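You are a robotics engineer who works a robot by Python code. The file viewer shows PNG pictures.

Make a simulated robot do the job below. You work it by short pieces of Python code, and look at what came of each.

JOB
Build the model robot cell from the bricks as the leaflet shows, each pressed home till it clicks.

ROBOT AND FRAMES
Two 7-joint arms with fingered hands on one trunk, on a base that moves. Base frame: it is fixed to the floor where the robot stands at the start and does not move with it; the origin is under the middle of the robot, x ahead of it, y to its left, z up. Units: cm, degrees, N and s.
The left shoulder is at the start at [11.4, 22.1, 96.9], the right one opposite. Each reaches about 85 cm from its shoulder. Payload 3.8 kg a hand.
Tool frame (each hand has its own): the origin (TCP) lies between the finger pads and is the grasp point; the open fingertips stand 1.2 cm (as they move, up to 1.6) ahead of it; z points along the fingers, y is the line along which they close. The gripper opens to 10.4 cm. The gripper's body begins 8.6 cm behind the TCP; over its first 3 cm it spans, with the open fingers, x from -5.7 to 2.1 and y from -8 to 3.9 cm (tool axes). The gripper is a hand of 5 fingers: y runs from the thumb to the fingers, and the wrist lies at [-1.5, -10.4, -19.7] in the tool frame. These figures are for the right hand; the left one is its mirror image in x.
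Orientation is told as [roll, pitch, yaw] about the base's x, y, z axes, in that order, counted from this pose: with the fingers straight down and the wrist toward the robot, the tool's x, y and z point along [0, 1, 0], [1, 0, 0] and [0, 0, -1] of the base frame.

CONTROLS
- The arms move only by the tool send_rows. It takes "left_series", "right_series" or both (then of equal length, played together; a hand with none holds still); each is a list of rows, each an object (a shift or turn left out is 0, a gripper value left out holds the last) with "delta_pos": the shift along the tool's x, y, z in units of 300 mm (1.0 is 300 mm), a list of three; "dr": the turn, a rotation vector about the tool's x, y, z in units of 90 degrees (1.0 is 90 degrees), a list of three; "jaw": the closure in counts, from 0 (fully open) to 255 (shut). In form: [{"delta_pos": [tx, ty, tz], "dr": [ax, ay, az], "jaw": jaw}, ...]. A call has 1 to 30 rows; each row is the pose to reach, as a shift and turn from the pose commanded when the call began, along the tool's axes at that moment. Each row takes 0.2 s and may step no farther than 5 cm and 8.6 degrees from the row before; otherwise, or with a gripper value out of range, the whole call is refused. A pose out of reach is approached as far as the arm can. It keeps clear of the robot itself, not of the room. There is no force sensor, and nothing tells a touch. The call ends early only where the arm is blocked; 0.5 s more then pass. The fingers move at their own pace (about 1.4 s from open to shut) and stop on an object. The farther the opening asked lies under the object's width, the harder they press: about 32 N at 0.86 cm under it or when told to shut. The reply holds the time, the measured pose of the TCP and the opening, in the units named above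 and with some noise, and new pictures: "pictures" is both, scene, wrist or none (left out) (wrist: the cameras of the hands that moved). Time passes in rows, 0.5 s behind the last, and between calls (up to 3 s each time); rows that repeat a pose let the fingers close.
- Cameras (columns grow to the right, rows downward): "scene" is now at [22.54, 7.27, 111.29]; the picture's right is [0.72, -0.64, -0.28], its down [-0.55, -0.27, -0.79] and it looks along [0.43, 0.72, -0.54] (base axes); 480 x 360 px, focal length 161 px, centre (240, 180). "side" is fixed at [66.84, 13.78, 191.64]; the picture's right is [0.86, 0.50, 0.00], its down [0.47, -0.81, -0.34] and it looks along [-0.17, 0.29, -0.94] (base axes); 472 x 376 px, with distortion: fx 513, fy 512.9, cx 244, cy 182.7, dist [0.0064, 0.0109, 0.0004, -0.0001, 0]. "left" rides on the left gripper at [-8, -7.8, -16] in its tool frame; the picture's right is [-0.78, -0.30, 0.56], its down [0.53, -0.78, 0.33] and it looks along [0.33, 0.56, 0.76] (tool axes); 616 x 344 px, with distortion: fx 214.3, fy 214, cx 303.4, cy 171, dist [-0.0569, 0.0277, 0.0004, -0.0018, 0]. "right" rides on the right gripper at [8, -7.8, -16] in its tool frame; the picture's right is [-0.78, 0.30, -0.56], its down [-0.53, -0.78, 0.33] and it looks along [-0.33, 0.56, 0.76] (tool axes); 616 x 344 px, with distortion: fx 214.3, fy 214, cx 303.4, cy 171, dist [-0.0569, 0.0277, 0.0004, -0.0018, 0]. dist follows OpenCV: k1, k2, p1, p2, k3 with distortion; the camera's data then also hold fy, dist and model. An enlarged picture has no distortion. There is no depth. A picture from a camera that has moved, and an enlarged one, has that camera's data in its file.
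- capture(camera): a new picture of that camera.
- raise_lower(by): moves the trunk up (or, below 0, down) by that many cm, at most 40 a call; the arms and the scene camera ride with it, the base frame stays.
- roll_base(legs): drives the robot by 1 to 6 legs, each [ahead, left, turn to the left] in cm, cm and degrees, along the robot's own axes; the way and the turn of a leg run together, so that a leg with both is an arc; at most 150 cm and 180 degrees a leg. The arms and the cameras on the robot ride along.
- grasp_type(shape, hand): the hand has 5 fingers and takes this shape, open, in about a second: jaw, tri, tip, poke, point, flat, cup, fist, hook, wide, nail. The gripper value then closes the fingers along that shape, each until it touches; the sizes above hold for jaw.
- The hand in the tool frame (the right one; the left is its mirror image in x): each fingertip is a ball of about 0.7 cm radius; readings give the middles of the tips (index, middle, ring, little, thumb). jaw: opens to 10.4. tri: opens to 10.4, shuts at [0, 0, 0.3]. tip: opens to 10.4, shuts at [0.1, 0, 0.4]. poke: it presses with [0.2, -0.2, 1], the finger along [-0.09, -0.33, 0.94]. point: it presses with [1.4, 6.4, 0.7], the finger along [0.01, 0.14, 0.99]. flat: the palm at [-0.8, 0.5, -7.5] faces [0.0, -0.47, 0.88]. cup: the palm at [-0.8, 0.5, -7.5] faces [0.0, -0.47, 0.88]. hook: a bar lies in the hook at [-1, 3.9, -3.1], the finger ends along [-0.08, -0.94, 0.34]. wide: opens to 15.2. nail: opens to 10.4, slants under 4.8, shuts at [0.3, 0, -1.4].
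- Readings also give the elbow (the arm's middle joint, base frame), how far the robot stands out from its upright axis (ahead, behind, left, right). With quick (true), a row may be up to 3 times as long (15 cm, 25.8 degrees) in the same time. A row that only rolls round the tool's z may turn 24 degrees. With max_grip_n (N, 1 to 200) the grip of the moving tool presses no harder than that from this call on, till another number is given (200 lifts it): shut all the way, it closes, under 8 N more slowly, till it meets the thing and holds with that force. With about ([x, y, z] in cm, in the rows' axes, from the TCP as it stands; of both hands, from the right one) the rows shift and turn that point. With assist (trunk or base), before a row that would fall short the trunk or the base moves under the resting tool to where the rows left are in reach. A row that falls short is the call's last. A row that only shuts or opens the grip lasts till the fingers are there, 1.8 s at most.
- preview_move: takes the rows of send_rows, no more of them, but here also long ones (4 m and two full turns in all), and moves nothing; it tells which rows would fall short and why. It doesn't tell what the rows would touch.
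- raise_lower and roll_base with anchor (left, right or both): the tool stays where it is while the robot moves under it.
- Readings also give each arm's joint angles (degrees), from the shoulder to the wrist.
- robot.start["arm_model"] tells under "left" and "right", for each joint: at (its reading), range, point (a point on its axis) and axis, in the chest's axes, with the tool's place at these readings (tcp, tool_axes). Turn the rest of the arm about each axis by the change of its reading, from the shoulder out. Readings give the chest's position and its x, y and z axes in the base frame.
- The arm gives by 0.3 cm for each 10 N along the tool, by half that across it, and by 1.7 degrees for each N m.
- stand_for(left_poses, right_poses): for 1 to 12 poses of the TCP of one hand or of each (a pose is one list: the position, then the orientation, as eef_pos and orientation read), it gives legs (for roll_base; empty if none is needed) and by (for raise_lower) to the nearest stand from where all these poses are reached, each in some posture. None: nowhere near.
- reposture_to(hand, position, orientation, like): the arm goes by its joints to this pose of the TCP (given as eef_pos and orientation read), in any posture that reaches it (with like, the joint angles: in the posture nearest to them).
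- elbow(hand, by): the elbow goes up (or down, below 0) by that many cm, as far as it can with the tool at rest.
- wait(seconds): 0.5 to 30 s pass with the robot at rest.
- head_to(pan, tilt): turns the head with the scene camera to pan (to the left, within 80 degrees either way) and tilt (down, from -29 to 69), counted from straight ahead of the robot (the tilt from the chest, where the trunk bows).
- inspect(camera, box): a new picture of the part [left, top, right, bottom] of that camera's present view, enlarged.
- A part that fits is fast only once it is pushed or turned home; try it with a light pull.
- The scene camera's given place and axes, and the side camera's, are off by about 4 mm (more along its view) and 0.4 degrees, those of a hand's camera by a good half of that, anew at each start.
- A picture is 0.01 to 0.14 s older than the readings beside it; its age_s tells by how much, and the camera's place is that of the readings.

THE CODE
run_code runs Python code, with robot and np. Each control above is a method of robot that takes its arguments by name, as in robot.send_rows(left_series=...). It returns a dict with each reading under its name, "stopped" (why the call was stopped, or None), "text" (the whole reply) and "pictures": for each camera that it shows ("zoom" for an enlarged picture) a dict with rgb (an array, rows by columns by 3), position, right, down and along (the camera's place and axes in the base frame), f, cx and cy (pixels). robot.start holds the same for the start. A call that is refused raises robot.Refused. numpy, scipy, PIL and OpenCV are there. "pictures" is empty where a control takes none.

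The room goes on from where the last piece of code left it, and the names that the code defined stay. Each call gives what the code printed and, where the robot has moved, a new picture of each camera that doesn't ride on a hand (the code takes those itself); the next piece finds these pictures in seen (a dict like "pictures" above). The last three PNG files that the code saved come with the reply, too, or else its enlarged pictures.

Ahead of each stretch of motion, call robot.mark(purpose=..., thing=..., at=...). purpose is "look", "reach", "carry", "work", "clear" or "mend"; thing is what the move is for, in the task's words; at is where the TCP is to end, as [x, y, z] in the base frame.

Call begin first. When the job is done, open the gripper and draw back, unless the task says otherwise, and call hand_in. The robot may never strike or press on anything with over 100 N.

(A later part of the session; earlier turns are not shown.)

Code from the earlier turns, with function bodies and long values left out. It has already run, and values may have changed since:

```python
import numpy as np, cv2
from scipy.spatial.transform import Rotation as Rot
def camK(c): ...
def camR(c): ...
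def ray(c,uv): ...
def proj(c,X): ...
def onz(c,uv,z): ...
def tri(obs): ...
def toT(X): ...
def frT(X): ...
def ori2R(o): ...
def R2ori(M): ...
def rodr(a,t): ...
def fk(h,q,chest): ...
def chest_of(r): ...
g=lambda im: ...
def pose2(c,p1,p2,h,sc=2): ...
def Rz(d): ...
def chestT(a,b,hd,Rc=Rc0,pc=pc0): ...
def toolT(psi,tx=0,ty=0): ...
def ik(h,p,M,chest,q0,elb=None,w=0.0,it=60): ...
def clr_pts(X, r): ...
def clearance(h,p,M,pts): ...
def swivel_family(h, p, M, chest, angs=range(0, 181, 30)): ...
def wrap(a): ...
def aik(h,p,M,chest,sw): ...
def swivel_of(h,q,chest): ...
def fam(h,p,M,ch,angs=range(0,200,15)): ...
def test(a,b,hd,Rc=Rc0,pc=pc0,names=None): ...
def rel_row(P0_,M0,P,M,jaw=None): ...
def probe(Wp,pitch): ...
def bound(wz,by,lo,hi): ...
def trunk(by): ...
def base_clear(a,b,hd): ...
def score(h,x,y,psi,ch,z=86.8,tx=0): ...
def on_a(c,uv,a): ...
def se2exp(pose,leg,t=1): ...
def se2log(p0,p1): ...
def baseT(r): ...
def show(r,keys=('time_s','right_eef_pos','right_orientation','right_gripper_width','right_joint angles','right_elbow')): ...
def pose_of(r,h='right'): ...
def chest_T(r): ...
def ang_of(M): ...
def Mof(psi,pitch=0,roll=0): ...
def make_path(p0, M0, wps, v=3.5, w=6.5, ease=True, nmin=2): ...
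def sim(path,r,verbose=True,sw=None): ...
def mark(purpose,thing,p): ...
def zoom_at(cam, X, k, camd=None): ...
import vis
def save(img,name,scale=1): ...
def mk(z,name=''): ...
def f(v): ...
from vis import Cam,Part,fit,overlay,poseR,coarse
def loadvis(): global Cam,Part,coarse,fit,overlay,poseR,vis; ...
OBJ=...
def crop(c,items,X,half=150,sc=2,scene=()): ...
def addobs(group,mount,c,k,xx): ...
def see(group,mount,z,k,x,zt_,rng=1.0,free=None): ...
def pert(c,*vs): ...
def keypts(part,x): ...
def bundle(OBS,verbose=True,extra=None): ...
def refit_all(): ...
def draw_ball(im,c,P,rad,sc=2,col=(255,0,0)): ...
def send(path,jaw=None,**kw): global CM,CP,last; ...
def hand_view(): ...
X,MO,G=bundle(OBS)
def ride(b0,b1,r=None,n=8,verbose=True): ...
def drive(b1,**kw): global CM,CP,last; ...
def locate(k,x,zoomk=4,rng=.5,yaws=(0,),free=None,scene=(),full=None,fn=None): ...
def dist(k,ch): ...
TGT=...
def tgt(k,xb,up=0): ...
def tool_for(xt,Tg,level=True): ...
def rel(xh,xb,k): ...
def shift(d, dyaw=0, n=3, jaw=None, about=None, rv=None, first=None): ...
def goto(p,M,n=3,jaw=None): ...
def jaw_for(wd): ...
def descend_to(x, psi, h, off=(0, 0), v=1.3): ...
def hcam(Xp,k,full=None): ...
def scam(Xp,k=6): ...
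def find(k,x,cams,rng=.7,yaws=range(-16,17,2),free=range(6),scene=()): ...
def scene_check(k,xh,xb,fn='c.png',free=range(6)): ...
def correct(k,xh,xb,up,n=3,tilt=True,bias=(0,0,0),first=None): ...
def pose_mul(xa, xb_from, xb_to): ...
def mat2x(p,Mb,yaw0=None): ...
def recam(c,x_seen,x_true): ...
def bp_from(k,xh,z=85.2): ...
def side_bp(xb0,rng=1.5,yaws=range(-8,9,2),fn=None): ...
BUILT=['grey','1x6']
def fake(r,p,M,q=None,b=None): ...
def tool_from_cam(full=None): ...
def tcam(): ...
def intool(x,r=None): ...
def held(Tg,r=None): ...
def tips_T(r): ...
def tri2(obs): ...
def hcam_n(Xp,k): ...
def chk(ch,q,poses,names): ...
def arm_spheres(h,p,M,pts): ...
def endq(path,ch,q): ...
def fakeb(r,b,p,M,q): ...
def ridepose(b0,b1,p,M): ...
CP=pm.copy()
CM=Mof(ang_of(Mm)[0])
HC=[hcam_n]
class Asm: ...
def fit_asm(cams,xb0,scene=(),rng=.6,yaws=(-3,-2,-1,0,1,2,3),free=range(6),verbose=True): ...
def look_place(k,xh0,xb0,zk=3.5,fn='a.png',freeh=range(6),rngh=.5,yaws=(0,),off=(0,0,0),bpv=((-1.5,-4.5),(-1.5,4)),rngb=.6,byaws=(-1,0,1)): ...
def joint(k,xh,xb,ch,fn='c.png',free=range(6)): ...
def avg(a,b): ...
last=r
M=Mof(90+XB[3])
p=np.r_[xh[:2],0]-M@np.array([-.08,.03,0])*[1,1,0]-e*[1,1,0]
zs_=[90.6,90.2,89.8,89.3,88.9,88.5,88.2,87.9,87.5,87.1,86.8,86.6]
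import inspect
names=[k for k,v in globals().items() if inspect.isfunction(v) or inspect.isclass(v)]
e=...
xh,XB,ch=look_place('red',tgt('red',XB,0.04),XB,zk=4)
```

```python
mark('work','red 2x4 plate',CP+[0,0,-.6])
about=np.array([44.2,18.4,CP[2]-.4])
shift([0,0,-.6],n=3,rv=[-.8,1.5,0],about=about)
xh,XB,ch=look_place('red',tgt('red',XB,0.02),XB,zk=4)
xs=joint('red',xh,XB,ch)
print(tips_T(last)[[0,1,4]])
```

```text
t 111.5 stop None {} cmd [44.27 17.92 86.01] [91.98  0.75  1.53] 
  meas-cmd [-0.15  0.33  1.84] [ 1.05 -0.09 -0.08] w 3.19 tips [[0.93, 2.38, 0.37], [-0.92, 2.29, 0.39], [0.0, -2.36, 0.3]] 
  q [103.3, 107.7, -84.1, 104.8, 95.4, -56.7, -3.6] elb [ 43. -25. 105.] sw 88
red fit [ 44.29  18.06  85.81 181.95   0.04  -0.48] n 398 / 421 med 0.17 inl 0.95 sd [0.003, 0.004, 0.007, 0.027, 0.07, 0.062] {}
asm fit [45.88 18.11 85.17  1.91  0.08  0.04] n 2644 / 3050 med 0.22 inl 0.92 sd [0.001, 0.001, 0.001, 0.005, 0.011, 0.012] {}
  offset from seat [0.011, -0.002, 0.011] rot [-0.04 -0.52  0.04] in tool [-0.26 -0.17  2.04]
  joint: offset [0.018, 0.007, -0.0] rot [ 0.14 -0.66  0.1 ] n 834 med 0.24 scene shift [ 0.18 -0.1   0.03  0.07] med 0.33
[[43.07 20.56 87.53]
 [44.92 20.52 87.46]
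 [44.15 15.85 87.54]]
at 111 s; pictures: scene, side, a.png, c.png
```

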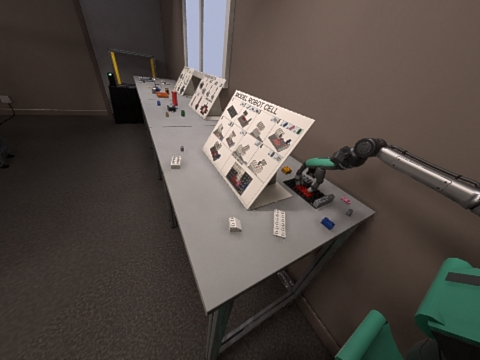

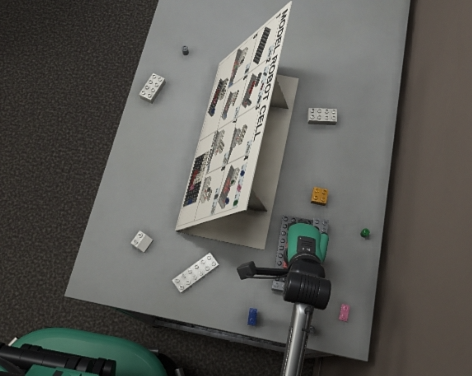

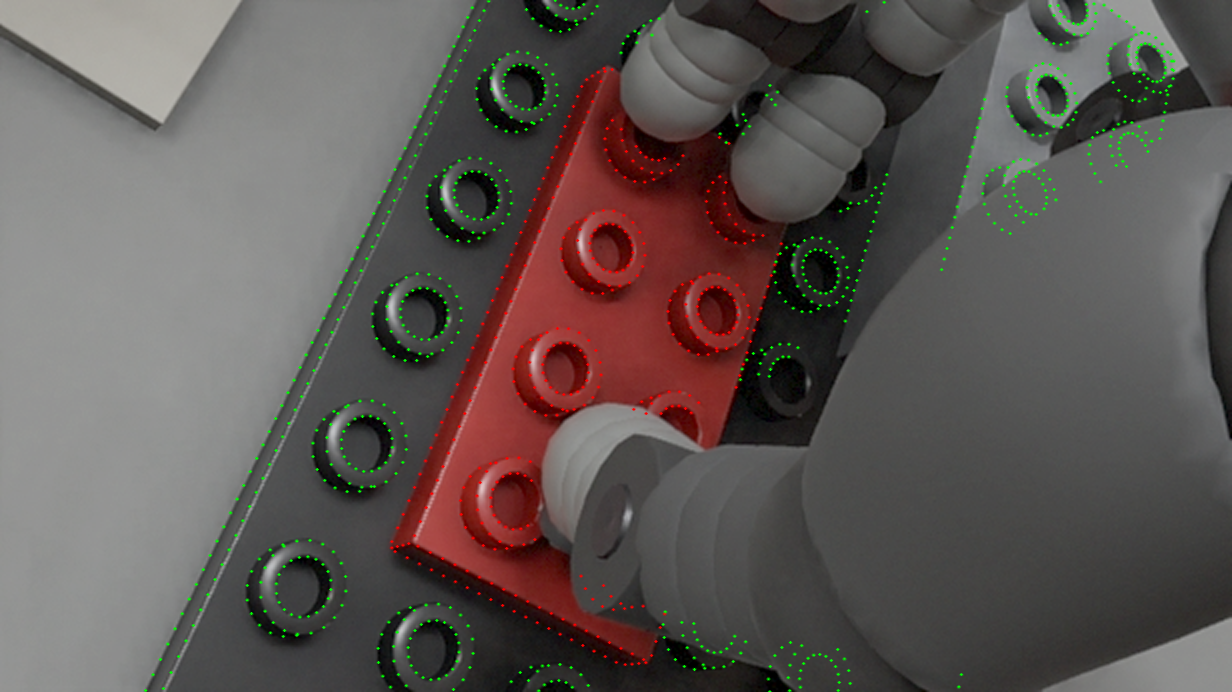

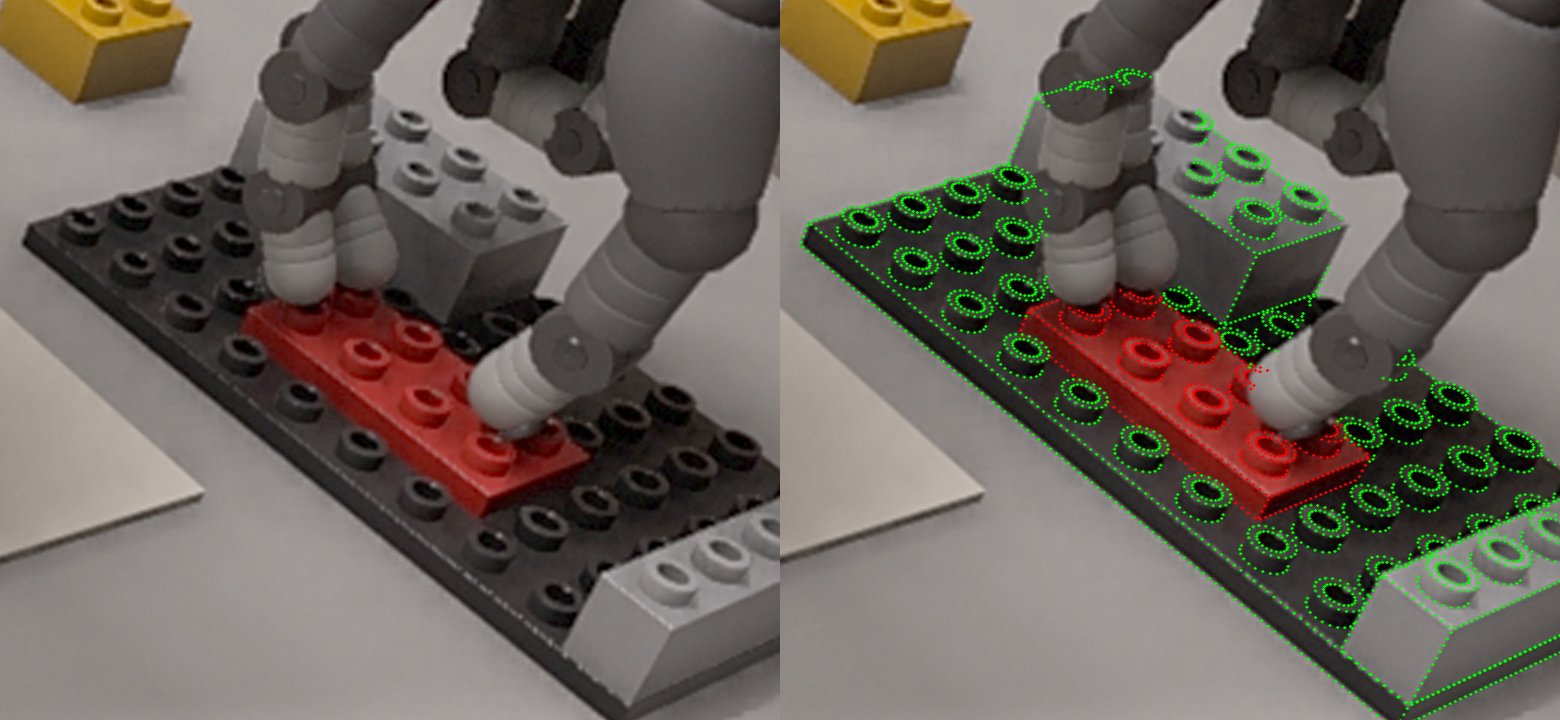

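```python
BUILT.append('red')
xw=X['whiteF']
p0=np.array([44.27,18.1,90.0]);M0=Mof(92)
for name,wp in {
 'A':[(43.5,15,94,97),(36,8.5,96,108),(24,8,96,108),(12,13,95,95),(6.5,30,93.5,80),(xw[0],xw[1],91.3,74.2)],
 'B':[(43.5,15,94,95),(36,9,96,100),(24,9,96,100),(12,14,95,90),(6.5,30,93.5,80),(xw[0],xw[1],91.3,74.2)],
 'C':[(43.5,15,94,100),(36,8.5,96,115),(24,8,96,120),(12,13,95,105),(6.5,30,93.5,85),(xw[0],xw[1],91.3,74.2)]}.items():
    path=make_path(p0,M0,wp,v=4.2,w=6)
    print(name,len(path),sim(path,last,verbose=name=='A'))
```

```text
0 [44.1 16.9 91.9] [94.  0.  0.] q [105. 108. -79. 106.  96. -64.  -5.] e0.0 sw84 elb [ 43. -26. 105.] [12.4 19.9  7.7]
1 [43.1 14.1 94.4] [98.  0.  0.] q [108. 112. -76. 109. 101. -69. -10.] e0.0 sw81 elb [ 42. -27. 105.] [12.6 19.9  9.5]
2 [40.6 11.1 95.4] [104.   0.   0.] q [109. 117. -75. 115. 105. -72. -14.] e0.0 sw79 elb [ 42. -30. 105.] [14.2 19.9  8.1]
3 [37.3  8.9 95.9] [108.   0.   0.] q [111. 121. -74. 122. 108. -73. -14.] e0.0 sw78 elb [ 41. -32. 104.] [16.9 19.9  5.9]
4 [33.4  8.3 96. ] [108.   0.   0.] q [111. 122. -73. 129. 107. -73.  -8.] e0.0 sw79 elb [ 41. -32. 104.] [17.6 19.9  3.9]
5 [29.3  8.1 96. ] [108.   0.   0.] q [111. 121. -71. 135. 105. -72.   0.] e0.0 sw80 elb [ 41. -32. 105.] [17.4 19.9  3.7]
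6 [25.3  8.  96. ] [108.   0.   0.] q [110. 118. -69. 141. 103. -71.   9.] e0.0 sw82 elb [ 41. -30. 105.] [16.9 19.9  5.5]
7 [21.3  8.3 95.9] [107.   0.   0.] q [108. 112. -66. 144. 100. -72.  19.] e0.3 sw84 elb [ 42. -28. 106.] [16.  19.9  5.7]
8 [17.5  9.5 95.7] [103.   0.   0.] q [103. 101. -61. 144.  94. -75.  34.] e1.1 sw85 elb [ 43. -22. 106.] [15.1 19.9  6.6]
9 [13.9 11.4 95.3] [98.  0.  0.] q [ 99.  88. -58. 144.  85. -82.  50.] e0.9 sw85 elb [ 43. -15. 106.] [15.3 19.9  7.9]
10 [11.1 14.2 94.8] [93.  0.  0.] q [ 98.  77. -60. 143.  75. -88.  62.] e0.0 sw84 elb [ 42. -10. 105.] [16.7 16.4  9.2]
11 [ 9.3 17.8 94.5] [89.  0.  0.] q [ 98.  67. -62. 136.  68. -93.  67.] e0.0 sw82 elb [ 39.  -5. 104.] [18.8 14.1 10.4]
12 [ 8.  21.6 94.2] [86.  0.  0.] q [ 98.  59. -65. 128.  63. -95.  68.] e0.0 sw80 elb [ 37.  -2. 104.] [21.  13.1 10.4]
13 [ 7.1 25.5 93.9] [83.  0.  0.] q [ 99.  53. -67. 119.  60. -95.  68.] e0.0 sw79 elb [ 35.   1. 104.] [23.2 12.7  8.1]
14 [ 6.5 29.5 93.5] [80.  0.  0.] q [ 99.  48. -69. 110.  57. -94.  67.] e0.0 sw78 elb [ 33.   2. 104.] [25.2 12.5  6.5]
15 [ 6.3 33.5 93.1] [78.  0.  0.] q [100.  43. -70. 100.  55. -92.  65.] e0.0 sw77 elb [ 31.   4. 104.] [27.3 12.5  5.3]
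16 [ 6.1 37.5 92.7] [77.  0.  0.] q [101.  37. -71.  90.  53. -89.  62.] e0.0 sw77 elb [ 29.   6. 104.] [29.6 12.6  4.3]
17 [ 5.9 41.5 92.3] [75.  0.  0.] q [102.  31. -72.  77.  52. -85.  58.] e0.0 sw76 elb [ 26.   7. 104.] [32.4 12.7  4.3]
18 [ 5.8 45.5 91.8] [75.  0.  0.] q [103.  24. -73.  63.  51. -81.  53.] e0.0 sw75 elb [ 22.   8. 104.] [35.9 12.9  5.6]
19 [ 5.8 48.3 91.5] [74.  0.  0.] q [104.  17. -73.  50.  51. -77.  49.] e0.0 sw75 elb [ 19.   9. 105.] [39.  13.3  7.1]
20 [ 5.8 49.7 91.3] [74.  0.  0.] q [105.  13. -73.  41.  51. -74.  45.] e0.0 sw74 elb [ 17.   9. 105.] [41.1 13.6  8.6]
A 21 [12.38 12.48  3.69]
B 21 [12.5  12.51  2.37]
C 21 [11.95 13.49  4.19]
at 111 s; pictures: none, as the robot has not moved
```

```python
def sim2(path,r):
    ch=chest_T(r);q=np.array(r['right_joint angles'],float);worst=np.array([99,99,99.]);Q=[];E=0
    for i,(p,M) in enumerate(path):
        q,e,pts=ik('right',p,M,ch,q);worst=np.minimum(worst,clearance('right',p,M,pts));Q.append(q);E=max(E,e)
    Q=np.array(Q);return worst.round(1),Q.min(0).round(0),Q.max(0).round(0),round(E,2)
print(robot.start['arm_model']['right'])
for b1 in (9,10.5,12):
  for z in (96,99,102):
    for ps in (108,120,130):
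        wp=[(43.5,15,94,98),(36,b1-1,z-1,ps-4),(24,b1,z,ps),(12,b1+6,z-1,ps-15),(6.5,31,94,84),(xw[0],xw[1],91.3,74.2)]
        path=make_path(p0,M0,wp,v=4.2,w=6);o=sim2(path,last)
        print(b1,z,ps,len(path),o[0],o[2][3],o[3])
```

```text
{'at': [139.9, 10.11, -61.86, 84.18, 77.63, -115.17, 69.15], 'range': [[-66.0, 170.0], [-23.0, 147.0], [-147.0, 147.0], [2.0, 144.0], [-164.0, 164.0], [-115.0, 115.0], [-172.0, 172.0]], 'point': [[3.96, -15.22, 0.01], [3.96, -22.12, 0.01], [9.52, -23.66, 6.61], [21.7, -24.69, 23.26], [21.59, -16.59, 30.56], [17.23, 2.28, 41.63], [21.93, 2.28, 38.77]], 'axis': [[0.0, -1.0, -0.0001], [0.7651, 0.0001, -0.6439], [0.6339, -0.1757, 0.7532], [-0.728, -0.4643, 0.5044], [-0.1955, 0.8458, 0.4964], [0.4859, -0.3561, 0.7982], [0.8542, -0.0001, -0.52]], 'slides': [False, False, False, False, False, False, False], 'tcp': [34.22, 3.78, 27.15], 'tool_axes': [[0.0002, 1.0, 0.0001], [0.9294, -0.0002, 0.3692], [0.3692, 0.0, -0.9294]], '_p': array([[  3.96, -15.22,   0.01],
       [  3.96, -22.12,   0.01],
       [  9.52, -23.66,   6.61],
       [ 21.7 , -24.69,  23.26],
       [ 21.59, -16.59,  30.56],
       [ 17.23,   2.28,  41.63],
       [ 21.93,   2.28,  38.77]]), '_a': array([[ 0.  , -1.  , -0.  ],
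       [ 0.77,  0.  , -0.64],
       [ 0.63, -0.18,  0.75],
       [-0.73, -0.46,  0.5 ],
       [-0.2 ,  0.85,  0.5 ],
       [ 0.49, -0.36,  0.8 ],
       [ 0.85, -0.  , -0.52]]), '_r': array([[ -66.,  170.],
       [ -23.,  147.],
       [-147.,  147.],
       [   2.,  144.],
       [-164.,  164.],
       [-115.,  115.],
       [-172.,  172.]]), '_T': array([[ 0.  ,  0.93,  0.37],
       [ 1.  , -0.  ,  0.  ],
       [ 0.  ,  0.37, -0.93]])}
9 96 108 21 [12.3 13.3  3.3] 144.0 0.19
9 96 120 21 [12.3 13.8  3.8] 142.0 0.02
9 96 130 24 [12.2 14.2  3.5] 139.0 0.02
9 99 108 21 [12.2 13.1  3.6] 142.0 0.02
9 99 120 21 [12.3 13.6  4.2] 139.0 0.02
9 99 130 24 [12.2 14.1  3.6] 136.0 0.02
9 102 108 21 [12.2 13.   3.8] 138.0 0.01
9 102 120 22 [12.3 13.5  4.3] 136.0 0.02
9 102 130 24 [12.2 14.   4. ] 133.0 0.02
10.5 96 108 20 [12.3 13.5  2.2] 142.0 0.02
10.5 96 120 21 [12.3 14.   2.3] 139.0 0.02
10.5 96 130 24 [12.2 14.3  2.1] 136.0 0.02
10.5 99 108 20 [12.2 13.3  2.1] 139.0 0.02
10.5 99 120 21 [12.3 13.8  2.7] 136.0 0.02
10.5 99 130 24 [12.2 14.2  2.1] 134.0 0.02
10.5 102 108 21 [12.2 13.2  2.2] 136.0 0.02
10.5 102 120 21 [12.3 13.7  2.7] 133.0 0.02
10.5 102 130 24 [12.2 14.1  2.6] 130.0 0.02
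12 96 108 19 [12.3 13.7  0.6] 139.0 0.02
12 96 120 21 [12.3 14.1  0.8] 136.0 0.02
12 96 130 24 [12.2 14.4  0.7] 133.0 0.02
12 99 108 20 [12.2 13.5  0.6] 137.0 0.02
12 99 120 21 [12.3 13.9  1.2] 134.0 0.02
12 99 130 24 [12.2 14.3  0.7] 131.0 0.02
12 102 108 21 [12.2 13.4  0.8] 133.0 0.02
12 102 120 21 [12.3 13.8  1.3] 131.0 0.02
12 102 130 24 [12.2 14.2  1.3] 128.0 0.02
at 111 s; pictures: none, as the robot has not moved
```

```python
XBred=XB.copy()
un=[(np.array([44.25,18.05,87.0]),Mof(92,.4,.8)),(np.array([44.2,18.2,88.2]),Mof(92))]
wp=[(44,17.6,91.5,93),(42.5,13.5,96,99),(36,8.3,99,109),(24,8.8,100,113),(12,15,98.5,98),(6.5,31,94.5,84),(xw[0],xw[1]-.1,91.3,74.2)]
path=un+make_path(un[-1][0],un[-1][1],wp,v=4.2,w=6)
print(len(path),sim2(path,last))
jl=[177]*5+list(np.linspace(177,jaw_for(7.7),8))+[jaw_for(7.7)]*(len(path)-13)
mark('reach','white 2x4 brick',(xw[0],xw[1],86.9))
send(path,jaw=jl)
xw1,c=locate('whiteF',xw,zoomk=4,rng=.8,yaws=(-4,-2,0,2,4),fn='a.png')
print(xw1, intool(xw1)[0])
```

```text
23 (array([12.3, 13.4,  3.5]), array([103.,  14., -85.,  42.,  55., -91., -13.]), array([113., 119., -60., 140., 110., -56.,  63.]), np.float64(0.02))
t 117.2 stop None {} cmd [ 5.78 49.6  91.3 ] [74.2  0.   0. ] 
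  meas-cmd [0.   0.15 0.12] [ 0.05  0.19 -0.2 ] w 7.76 tips [[0.87, 4.55, 0.34], [-0.92, 4.62, 0.4], [-0.07, -4.64, 0.31]] 
  q [107.3, 14.4, -77.4, 43.0, 55.1, -73.9, 47.0] elb [ 18.  10. 106.] sw 79
whiteF fit [  5.78  49.65  85.25 -15.83   0.     0.  ] n 601 / 614 med 0.20 inl 0.96 sd [0.003, 0.002, 0.006, 0.019] {}
[  5.78  49.65  85.25 -15.83   0.     0.  ] [ 0.04 -0.1   6.19]
at 117 s; pictures: scene, side, a.png
```

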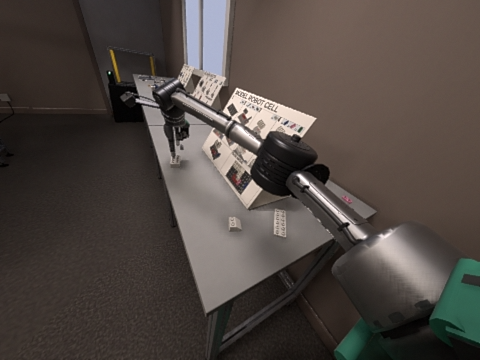

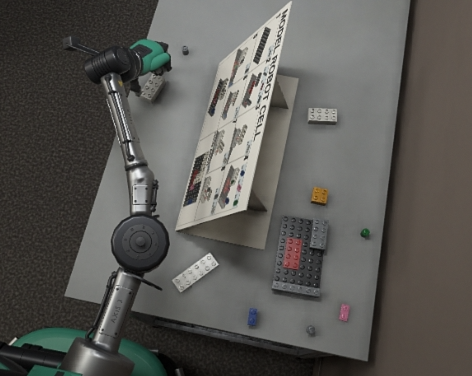

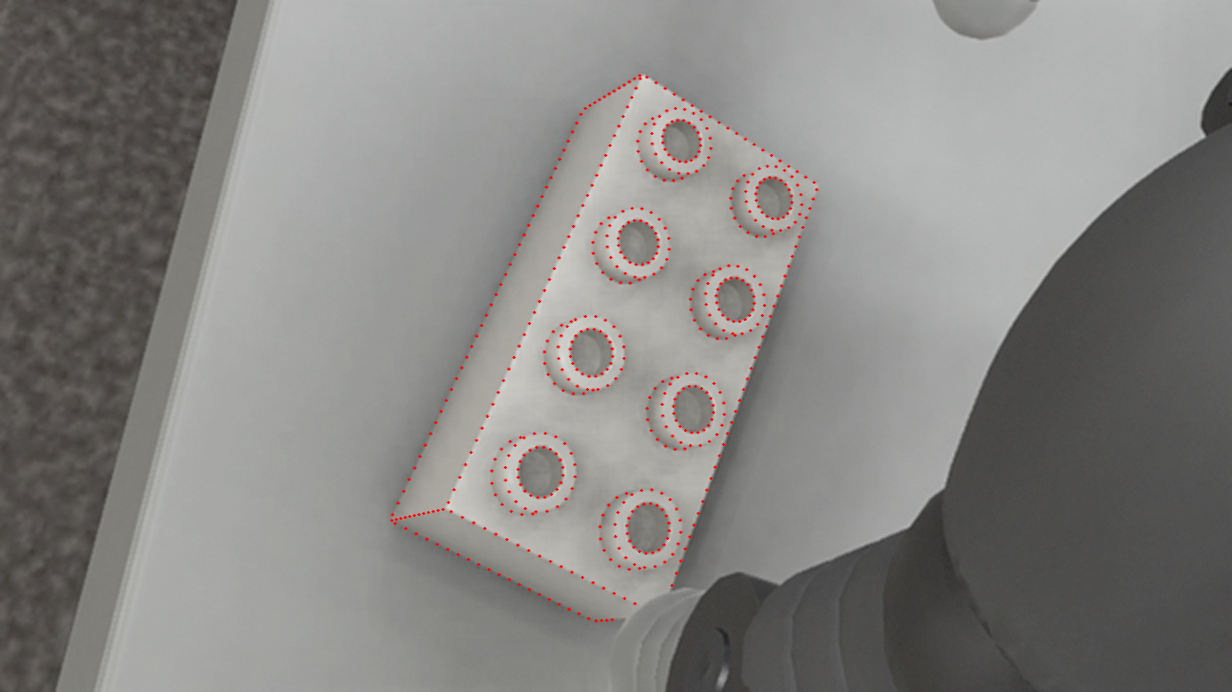

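```python
path=descend_to(xw1,xw1[3]+90,1.65,(-.05,0))
print(sim2(path,last))
mark('reach','white 2x4 brick',path[-1][0])
send(path+[path[-1]],jaw=[jaw_for(7.7)]*len(path)+[255],max_grip_n=200)
xw2=find('whiteF',xw1,[hcam(xw1[:3]+[0,0,1.4],4)],rng=.6,yaws=range(-6,7,2))
Tg=intool(xw2);print(Tg[0],Rot.from_matrix(Tg[1]).as_euler('xyz',degrees=True))
save(overlay(hcam(xw1[:3]+[0,0,1.4],3),[(OBJ['whiteF'][0],xw2)]),'a.png')
```

```text
(array([39.7, 12.2,  6.7]), array([103.,  15., -79.,  44.,  53., -74.,  48.]), array([107.,  16., -78.,  46.,  55., -71.,  50.]), np.float64(0.01))
t 120.3 stop None {} cmd [ 5.73 49.58 86.84] [74.17  0.    0.  ] 
  meas-cmd [-0.06  0.07  0.14] [ 0.05  0.19 -0.17] w 5.07 tips [[0.85, 3.57, 0.39], [-0.9, 3.48, 0.39], [-0.01, -3.67, 0.34]] 
  q [103.8, 15.8, -80.1, 45.6, 54.6, -70.4, 50.3] elb [ 18.  10. 104.] sw 81
whiteF fit [  5.7   49.73  85.17 -15.6   -0.31  -1.07] n 524 / 540 med 0.16 inl 0.92 sd [0.003, 0.003, 0.005, 0.021, 0.044, 0.031] {}
[-0.1   0.04  1.81] [179.92   1.25 179.68]
at 120 s; pictures: scene, side, a.png
```

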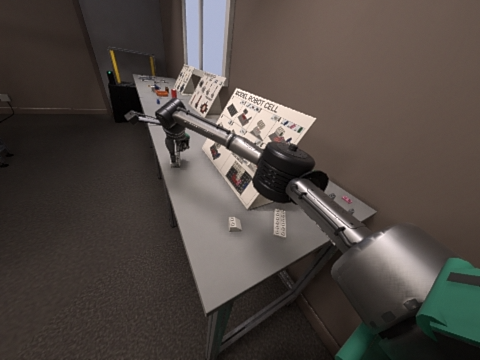

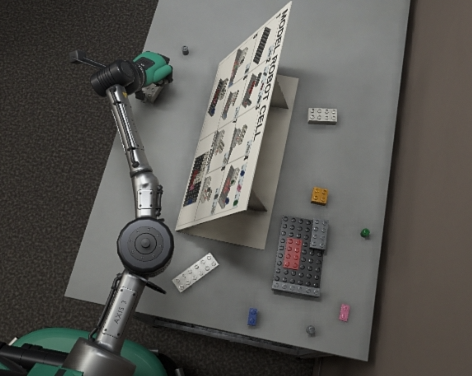

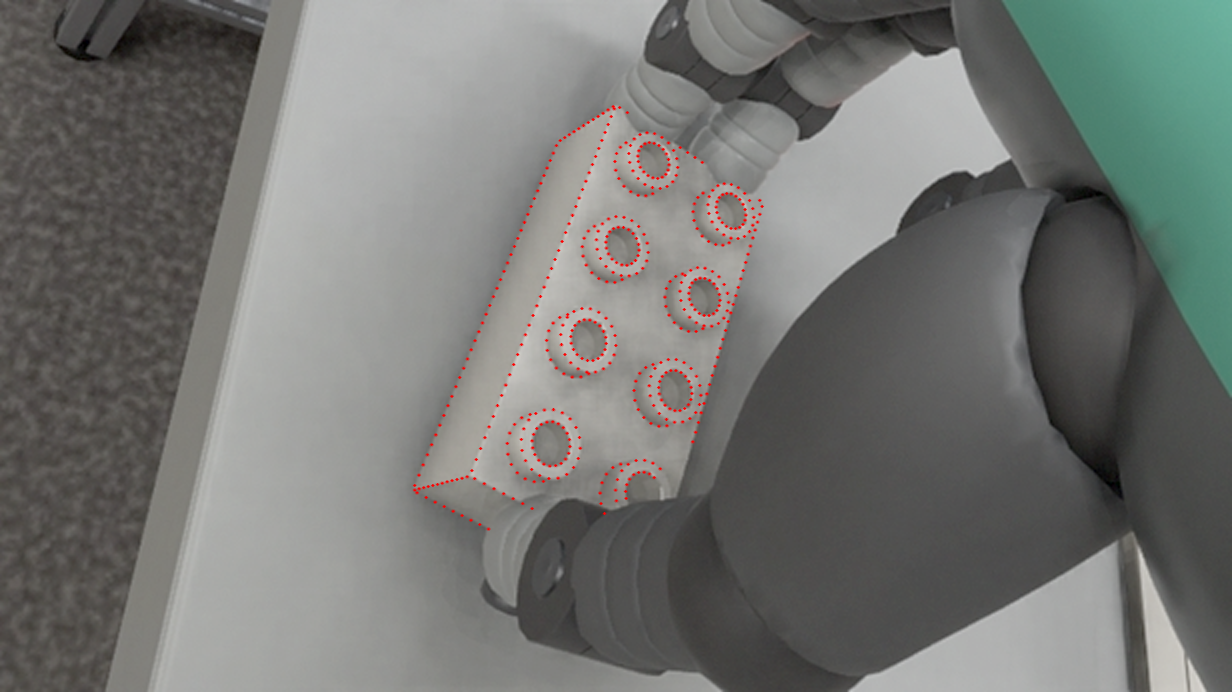

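```python
xs_=side_bp(np.r_[XB[:2],85.2,XB[3],0,0]);print(xs_)
XB=np.r_[45.9,18.2,85.2,1.95,0,0]
pt,Mt=tool_for(tgt('whiteF',XB,1.35),Tg);ps=ang_of(Mt)[0];print(pt,ps)
wp=[(CP[0],CP[1]-.3,90,75),(6.3,32,94.5,84),(12,15,98.5,98),(24,8.8,100,113),(36,8.3,99,109),(44.5,14,97,99),(pt[0],pt[1]-.5,94.3,ps+.5),(pt[0],pt[1],93.4,ps)]
path=make_path(CP,CM,wp,v=4,w=6);path+=make_path(*path[-1],[(*pt,ps)],v=1.2)
print(len(path),sim2(path,last))
mark('carry','white 2x4 brick',pt)
send(path)
xh,XB,ch=look_place('whiteF',held(Tg),XB,zk=3.5,yaws=(-2,0,2),bpv=((-1.5,-4.5),(-2,3)))
xs=joint('whiteF',xh,XB,ch)
```

```text
side bp fit [45.97 19.6  85.22  1.98  0.    0.  ] n 1889 / 2378 med 0.34 inl 0.77 sd [0.001, 0.002, 0.016] {}
[45.97 19.6  85.22  1.98  0.    0.  ]
[48.84 23.06 90.91] 91.62918288129893
28 (array([ 7.9, 13. ,  3.7]), array([100.,  16., -80.,  46.,  55., -91., -14.]), array([111., 119., -59., 141., 111., -63.,  63.]), np.float64(0.01))
t 126.3 stop None {} cmd [48.84 23.06 90.91] [91.63  0.    0.  ] 
  meas-cmd [-0.14  0.09 -0.05] [ 0.09  0.3  -0.13] w 4.88 tips [[0.85, 3.57, 0.39], [-0.82, 3.48, 0.44], [-0.01, -3.67, 0.34]] 
  q [99.8, 96.3, -75.2, 87.2, 96.5, -62.8, -9.8] elb [ 44. -19. 105.] sw 84
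whiteF fit [48.86 23.33 89.22  1.98  0.01 -0.96] n 517 / 526 med 0.12 inl 0.98 sd [0.002, 0.003, 0.003, 0.015, 0.03, 0.024] {}
asm fit [45.9  18.16 85.31  1.9  -0.02  0.04] n 4525 / 4608 med 0.26 inl 0.84 sd [0.001, 0.0, 0.001, 0.004, 0.015, 0.019] {}
  offset from seat [-0.074, 0.275, 1.368] rot [ 0.03 -1.    0.09] in tool [-0.09  0.07  1.77]
  joint: offset [-0.066, 0.287, 1.351] rot [ 0.14 -1.02  0.14] n 1036 med 0.22 scene shift [ 0.12 -0.16 -0.07  0.03] med 0.39
at 126 s; pictures: scene, side, a.png, c.png
```

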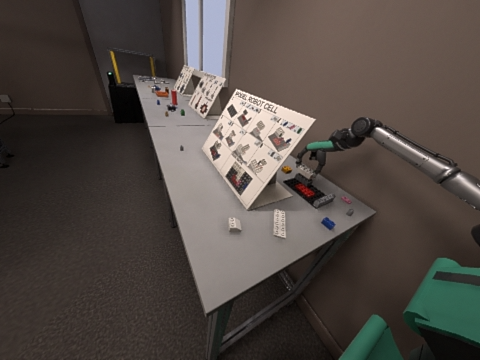

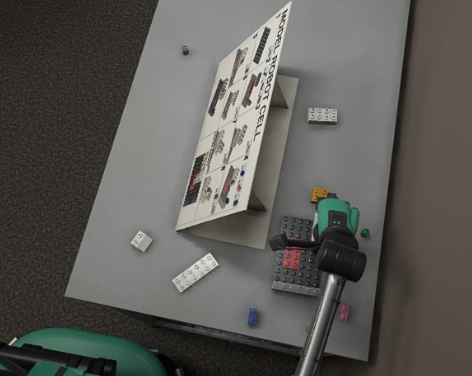

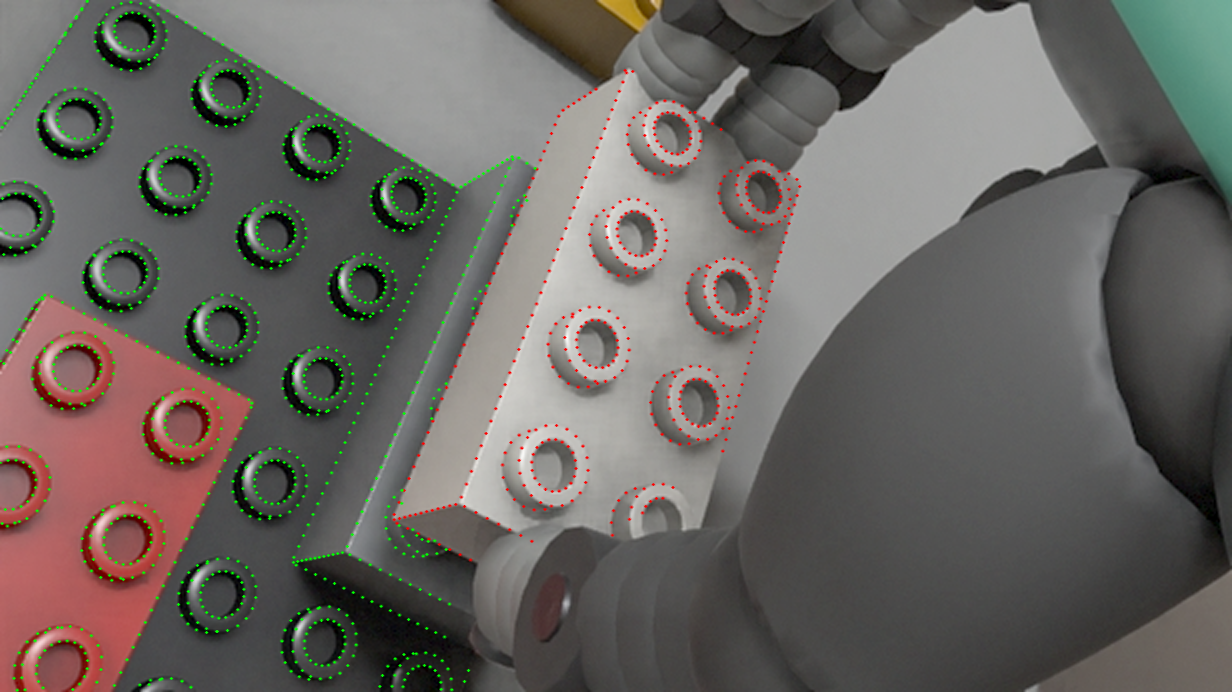

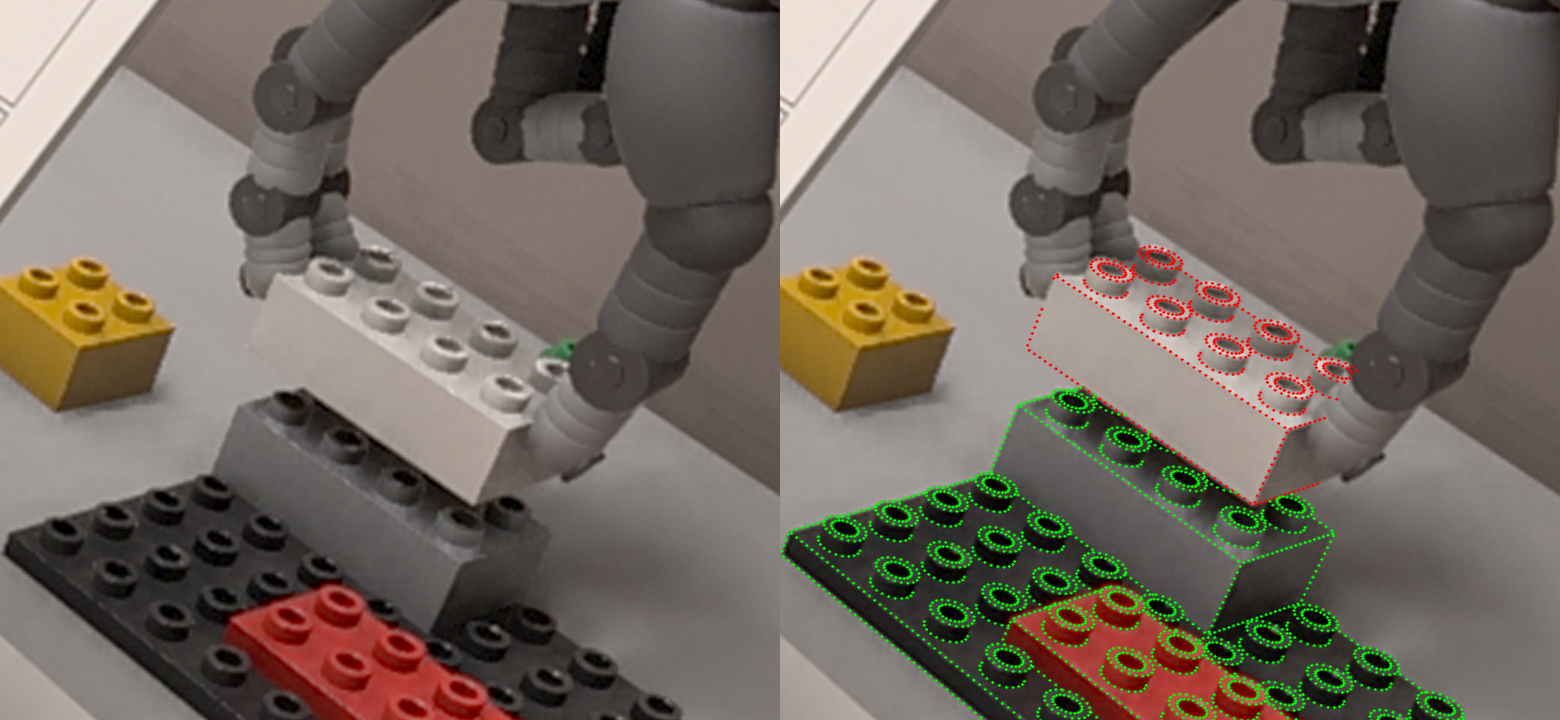

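```python
mark('carry','white 2x4 brick',CP+[0.07,-.28,-.7])
correct('whiteF',avg(xh,xs),XB,0.68,bias=(0,-.35,0))
xh,XB,ch=look_place('whiteF',held(Tg),XB,zk=3.5,bpv=((-1.5,-4.5),(-2,3)),byaws=(0,),rngb=.3)
xs=joint('whiteF',xh,XB,ch)
```

```text
t 127.3 stop None {} cmd [48.94 22.79 90.23] [91.51  0.07  0.66] 
  meas-cmd [0.16 0.13 0.13] [-0.04  0.34  0.08] w 4.88 tips [[0.85, 3.57, 0.39], [-0.82, 3.48, 0.44], [-0.01, -3.67, 0.34]] 
  q [99.4, 96.8, -75.7, 87.0, 97.7, -62.1, -10.6] elb [ 44. -19. 105.] sw 85
whiteF fit [49.09 22.94 88.48  2.   -0.1  -0.18] n 523 / 535 med 0.11 inl 0.99 sd [0.001, 0.002, 0.003, 0.014, 0.026, 0.021] {}
asm fit [45.98 18.06 85.17  1.89 -0.04  0.17] n 4459 / 4534 med 0.26 inl 0.84 sd [0.001, 0.0, 0.001, 0.004, 0.015, 0.019] {}
  offset from seat [0.065, -0.026, 0.78] rot [-0.06 -0.35  0.11] in tool [-0.09  0.07  1.78]
  joint: offset [0.067, -0.024, 0.777] rot [-0.04 -0.39  0.13] n 1051 med 0.21 scene shift [ 0.02 -0.08  0.08  0.08] med 0.37
at 127 s; pictures: scene, side, a.png, c.png
```

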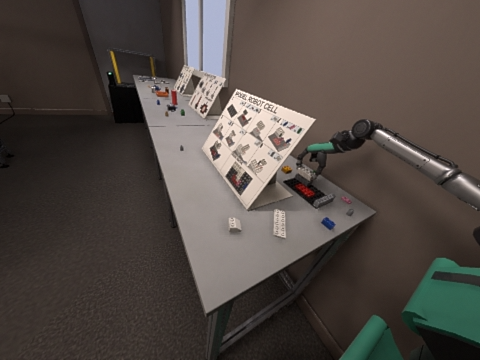

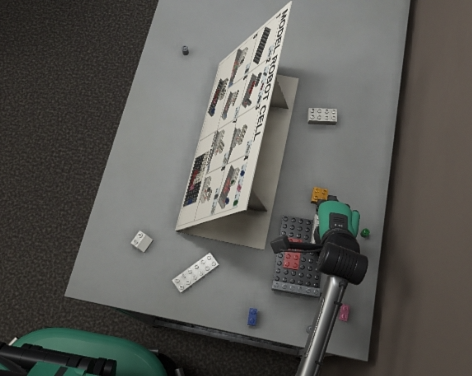

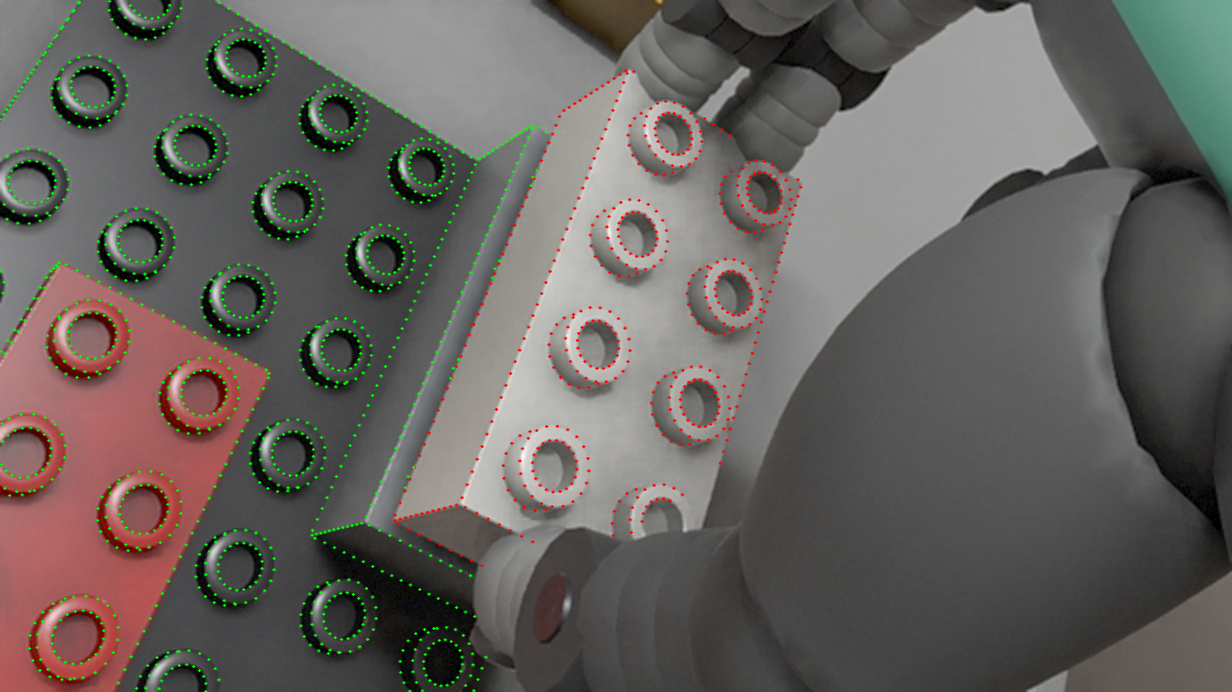

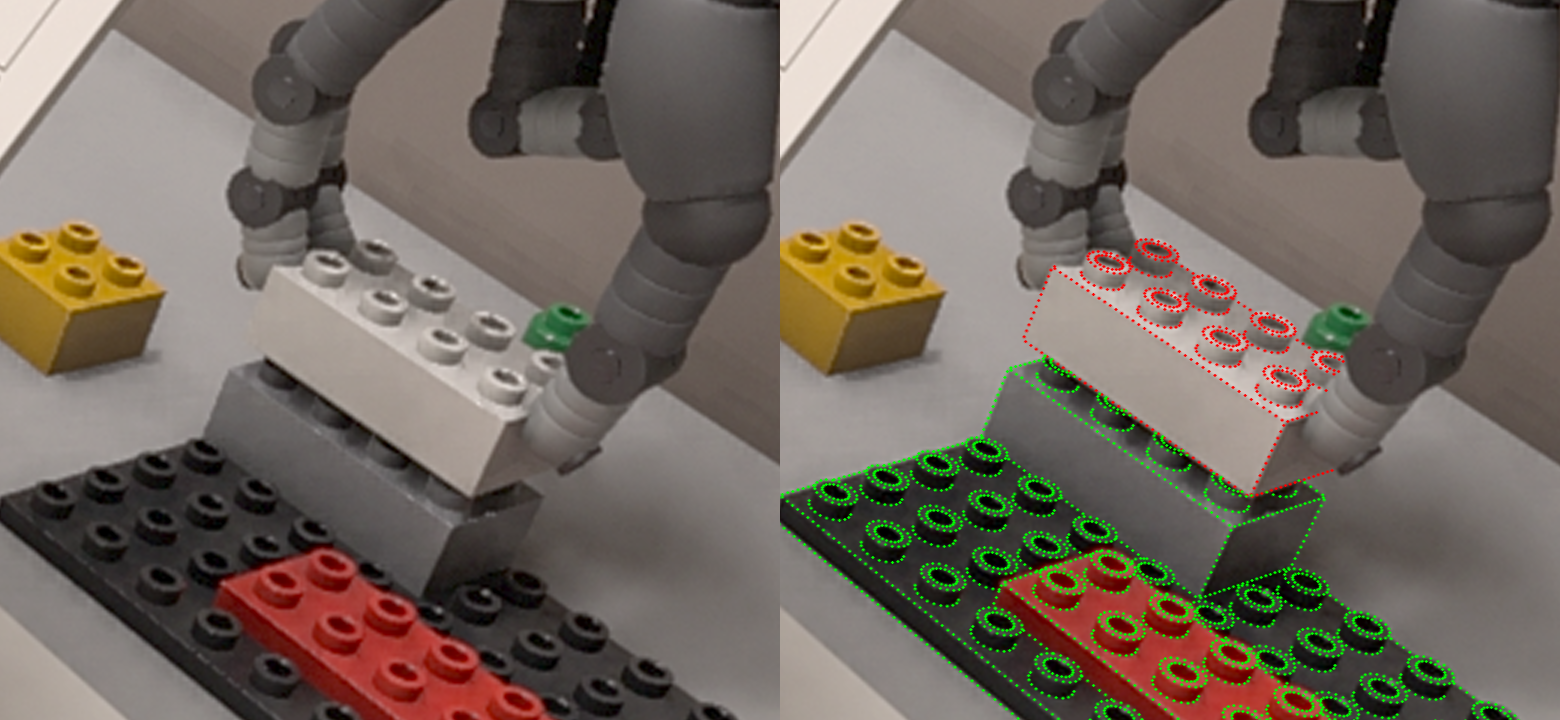

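```python
mark('carry','white 2x4 brick',CP+[-.05,.02,-.6])
correct('whiteF',avg(xh,xs),XB,0.15,bias=(0,-.35,0),first=1)
xh,XB,ch=look_place('whiteF',held(Tg),XB,zk=3.5,bpv=((-1.5,-4.5),(-2,3)),byaws=(0,),rngb=.3)
xs=joint('whiteF',xh,XB,ch)
```

```text
t 128.3 stop None {} cmd [48.87 22.81 89.6 ] [91.4   0.02  0.68] 
  meas-cmd [-0.14  0.1   0.26] [0.21 0.33 0.1 ] w 4.88 tips [[0.85, 3.57, 0.39], [-0.82, 3.48, 0.44], [-0.01, -3.67, 0.34]] 
  q [98.8, 97.0, -76.2, 87.4, 97.8, -61.0, -10.5] elb [ 44. -19. 105.] sw 86
whiteF fit [48.98 22.89 88.07  2.03  0.04 -0.59] n 496 / 512 med 0.11 inl 0.99 sd [0.002, 0.002, 0.003, 0.014, 0.029, 0.022] {}
asm fit [45.94 17.97 85.18  2.01 -0.02  0.15] n 4365 / 4438 med 0.29 inl 0.83 sd [0.001, 0.0, 0.002, 0.005, 0.017, 0.021] {}
  offset from seat [0.006, 0.006, 0.35] rot [ 0.06 -0.74  0.02] in tool [-0.11  0.07  1.76]
  joint: offset [0.008, 0.007, 0.349] rot [ 0.07 -0.76  0.03] n 1013 med 0.20 scene shift [ 0.06 -0.    0.05  0.05] med 0.37
at 128 s; pictures: scene, side, a.png, c.png
```

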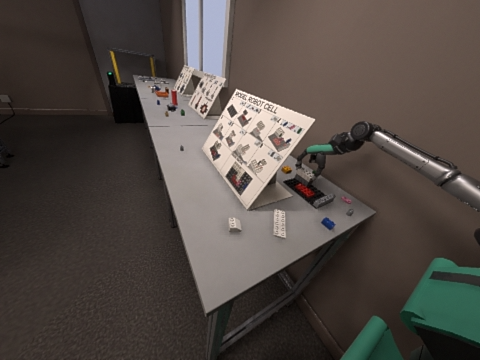

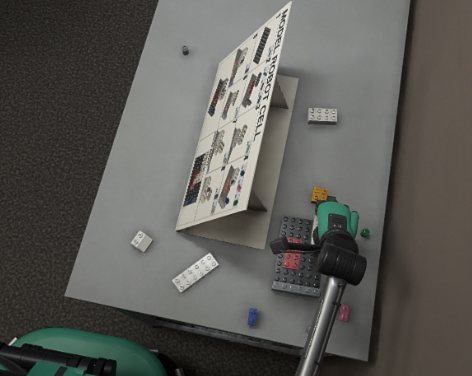

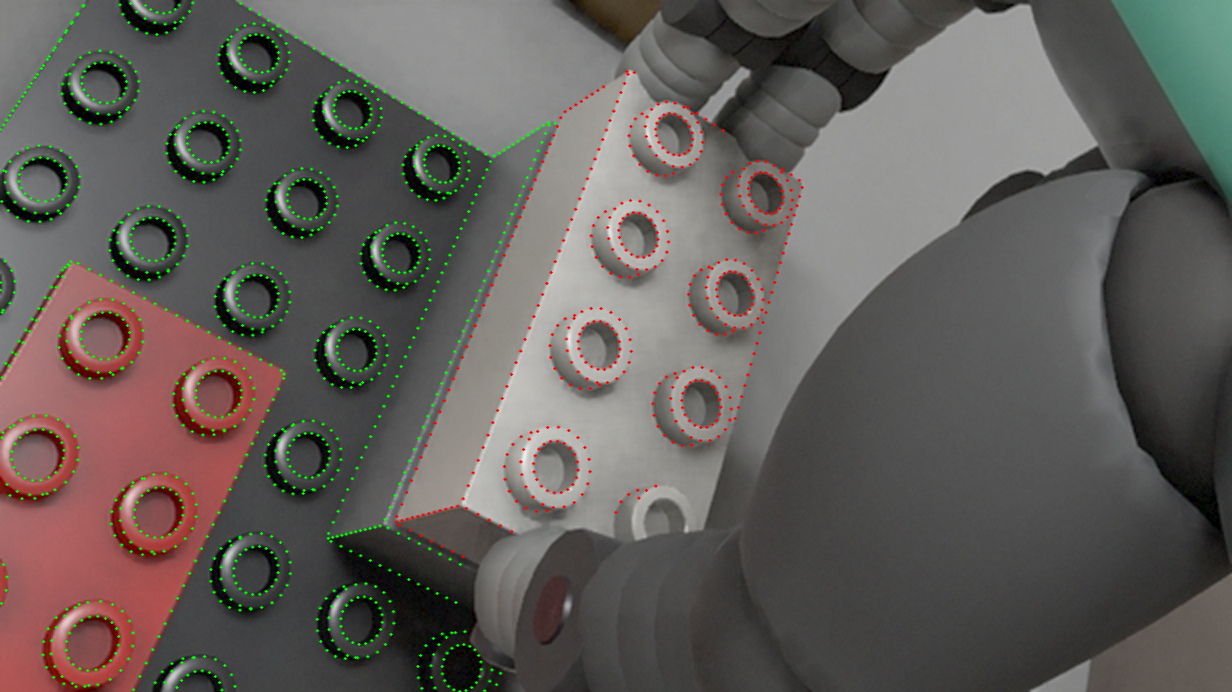

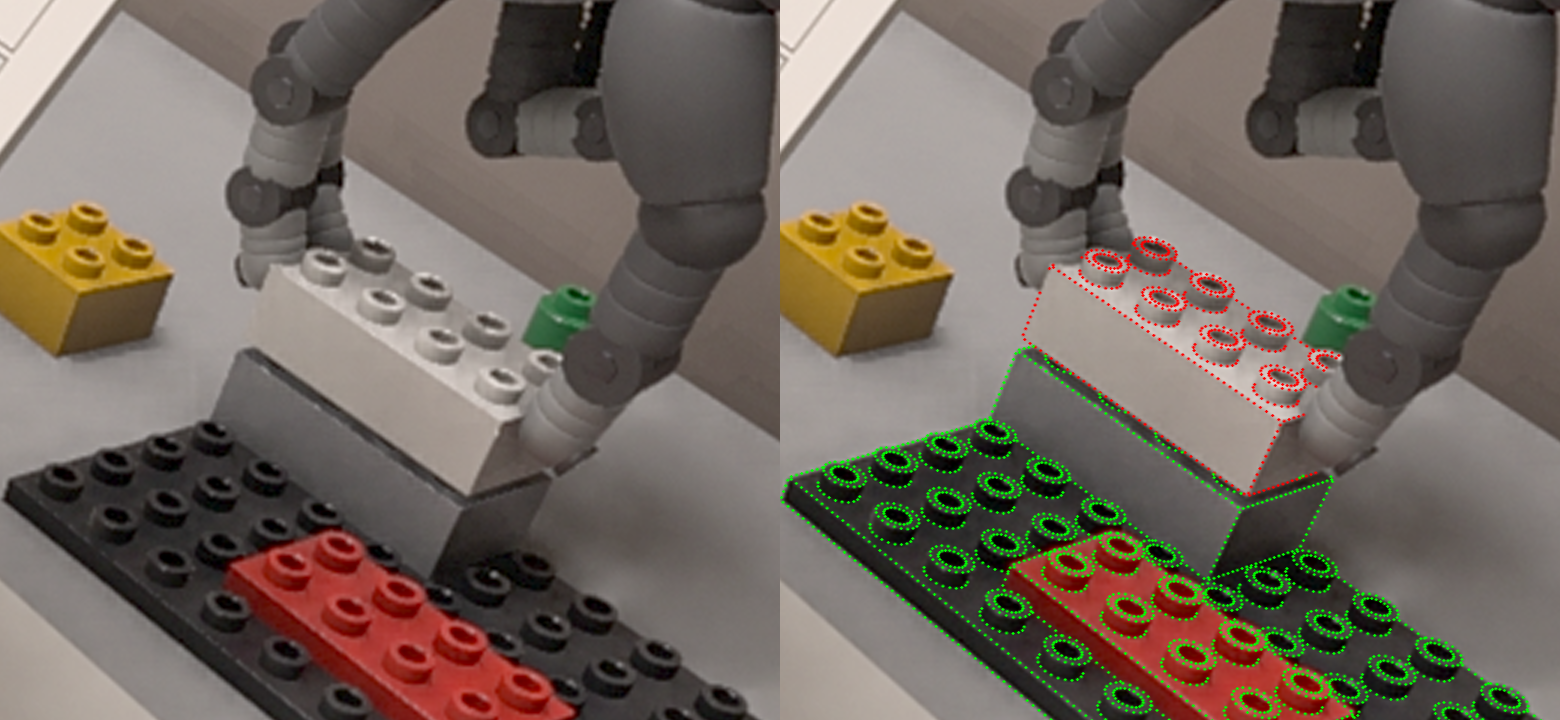

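```python
mark('work','white 2x4 brick',CP+[0,0,-.5])
shift([0,-.1,-2.0],n=6,rv=[-.5,.3,0],about=np.array([48.9,22.85,88]))
xh,XB,ch=look_place('whiteF',tgt('whiteF',XB,.05),XB,zk=3.5,bpv=((-1.5,-4.5),(-2,3)),byaws=(-1,0,1),rngb=.4)
xs=joint('whiteF',xh,XB,ch)
```

```text
t 129.7 stop None {} cmd [48.88 22.72 87.6 ] [91.4   0.51  0.99] 
  meas-cmd [-0.12  0.14  1.81] [1.2  0.14 0.1 ] w 4.9 tips [[0.76, 3.49, 0.38], [-1.0, 3.47, 0.28], [-0.14, -3.68, 0.29]] 
  q [97.8, 97.2, -76.8, 87.3, 98.7, -59.0, -11.2] elb [ 44. -19. 105.] sw 87
whiteF fit [48.98 22.97 87.78  2.01  0.01 -0.07] n 520 / 526 med 0.12 inl 0.99 sd [0.002, 0.003, 0.003, 0.015, 0.029, 0.023] {}
asm fit [45.95 18.06 85.23  2.04 -0.02  0.23] n 4212 / 4295 med 0.26 inl 0.84 sd [0.001, 0.0, 0.001, 0.005, 0.015, 0.02] {}
  offset from seat [-0.006, -0.005, 0.018] rot [ 0.03 -0.3  -0.03] in tool [-0.19  0.    1.57]
  joint: offset [-0.002, 0.002, 0.011] rot [ 0.1  -0.33  0.01] n 1051 med 0.21 scene shift [ 0.03 -0.1   0.01  0.04] med 0.36
at 130 s; pictures: scene, side, a.png, c.png
```

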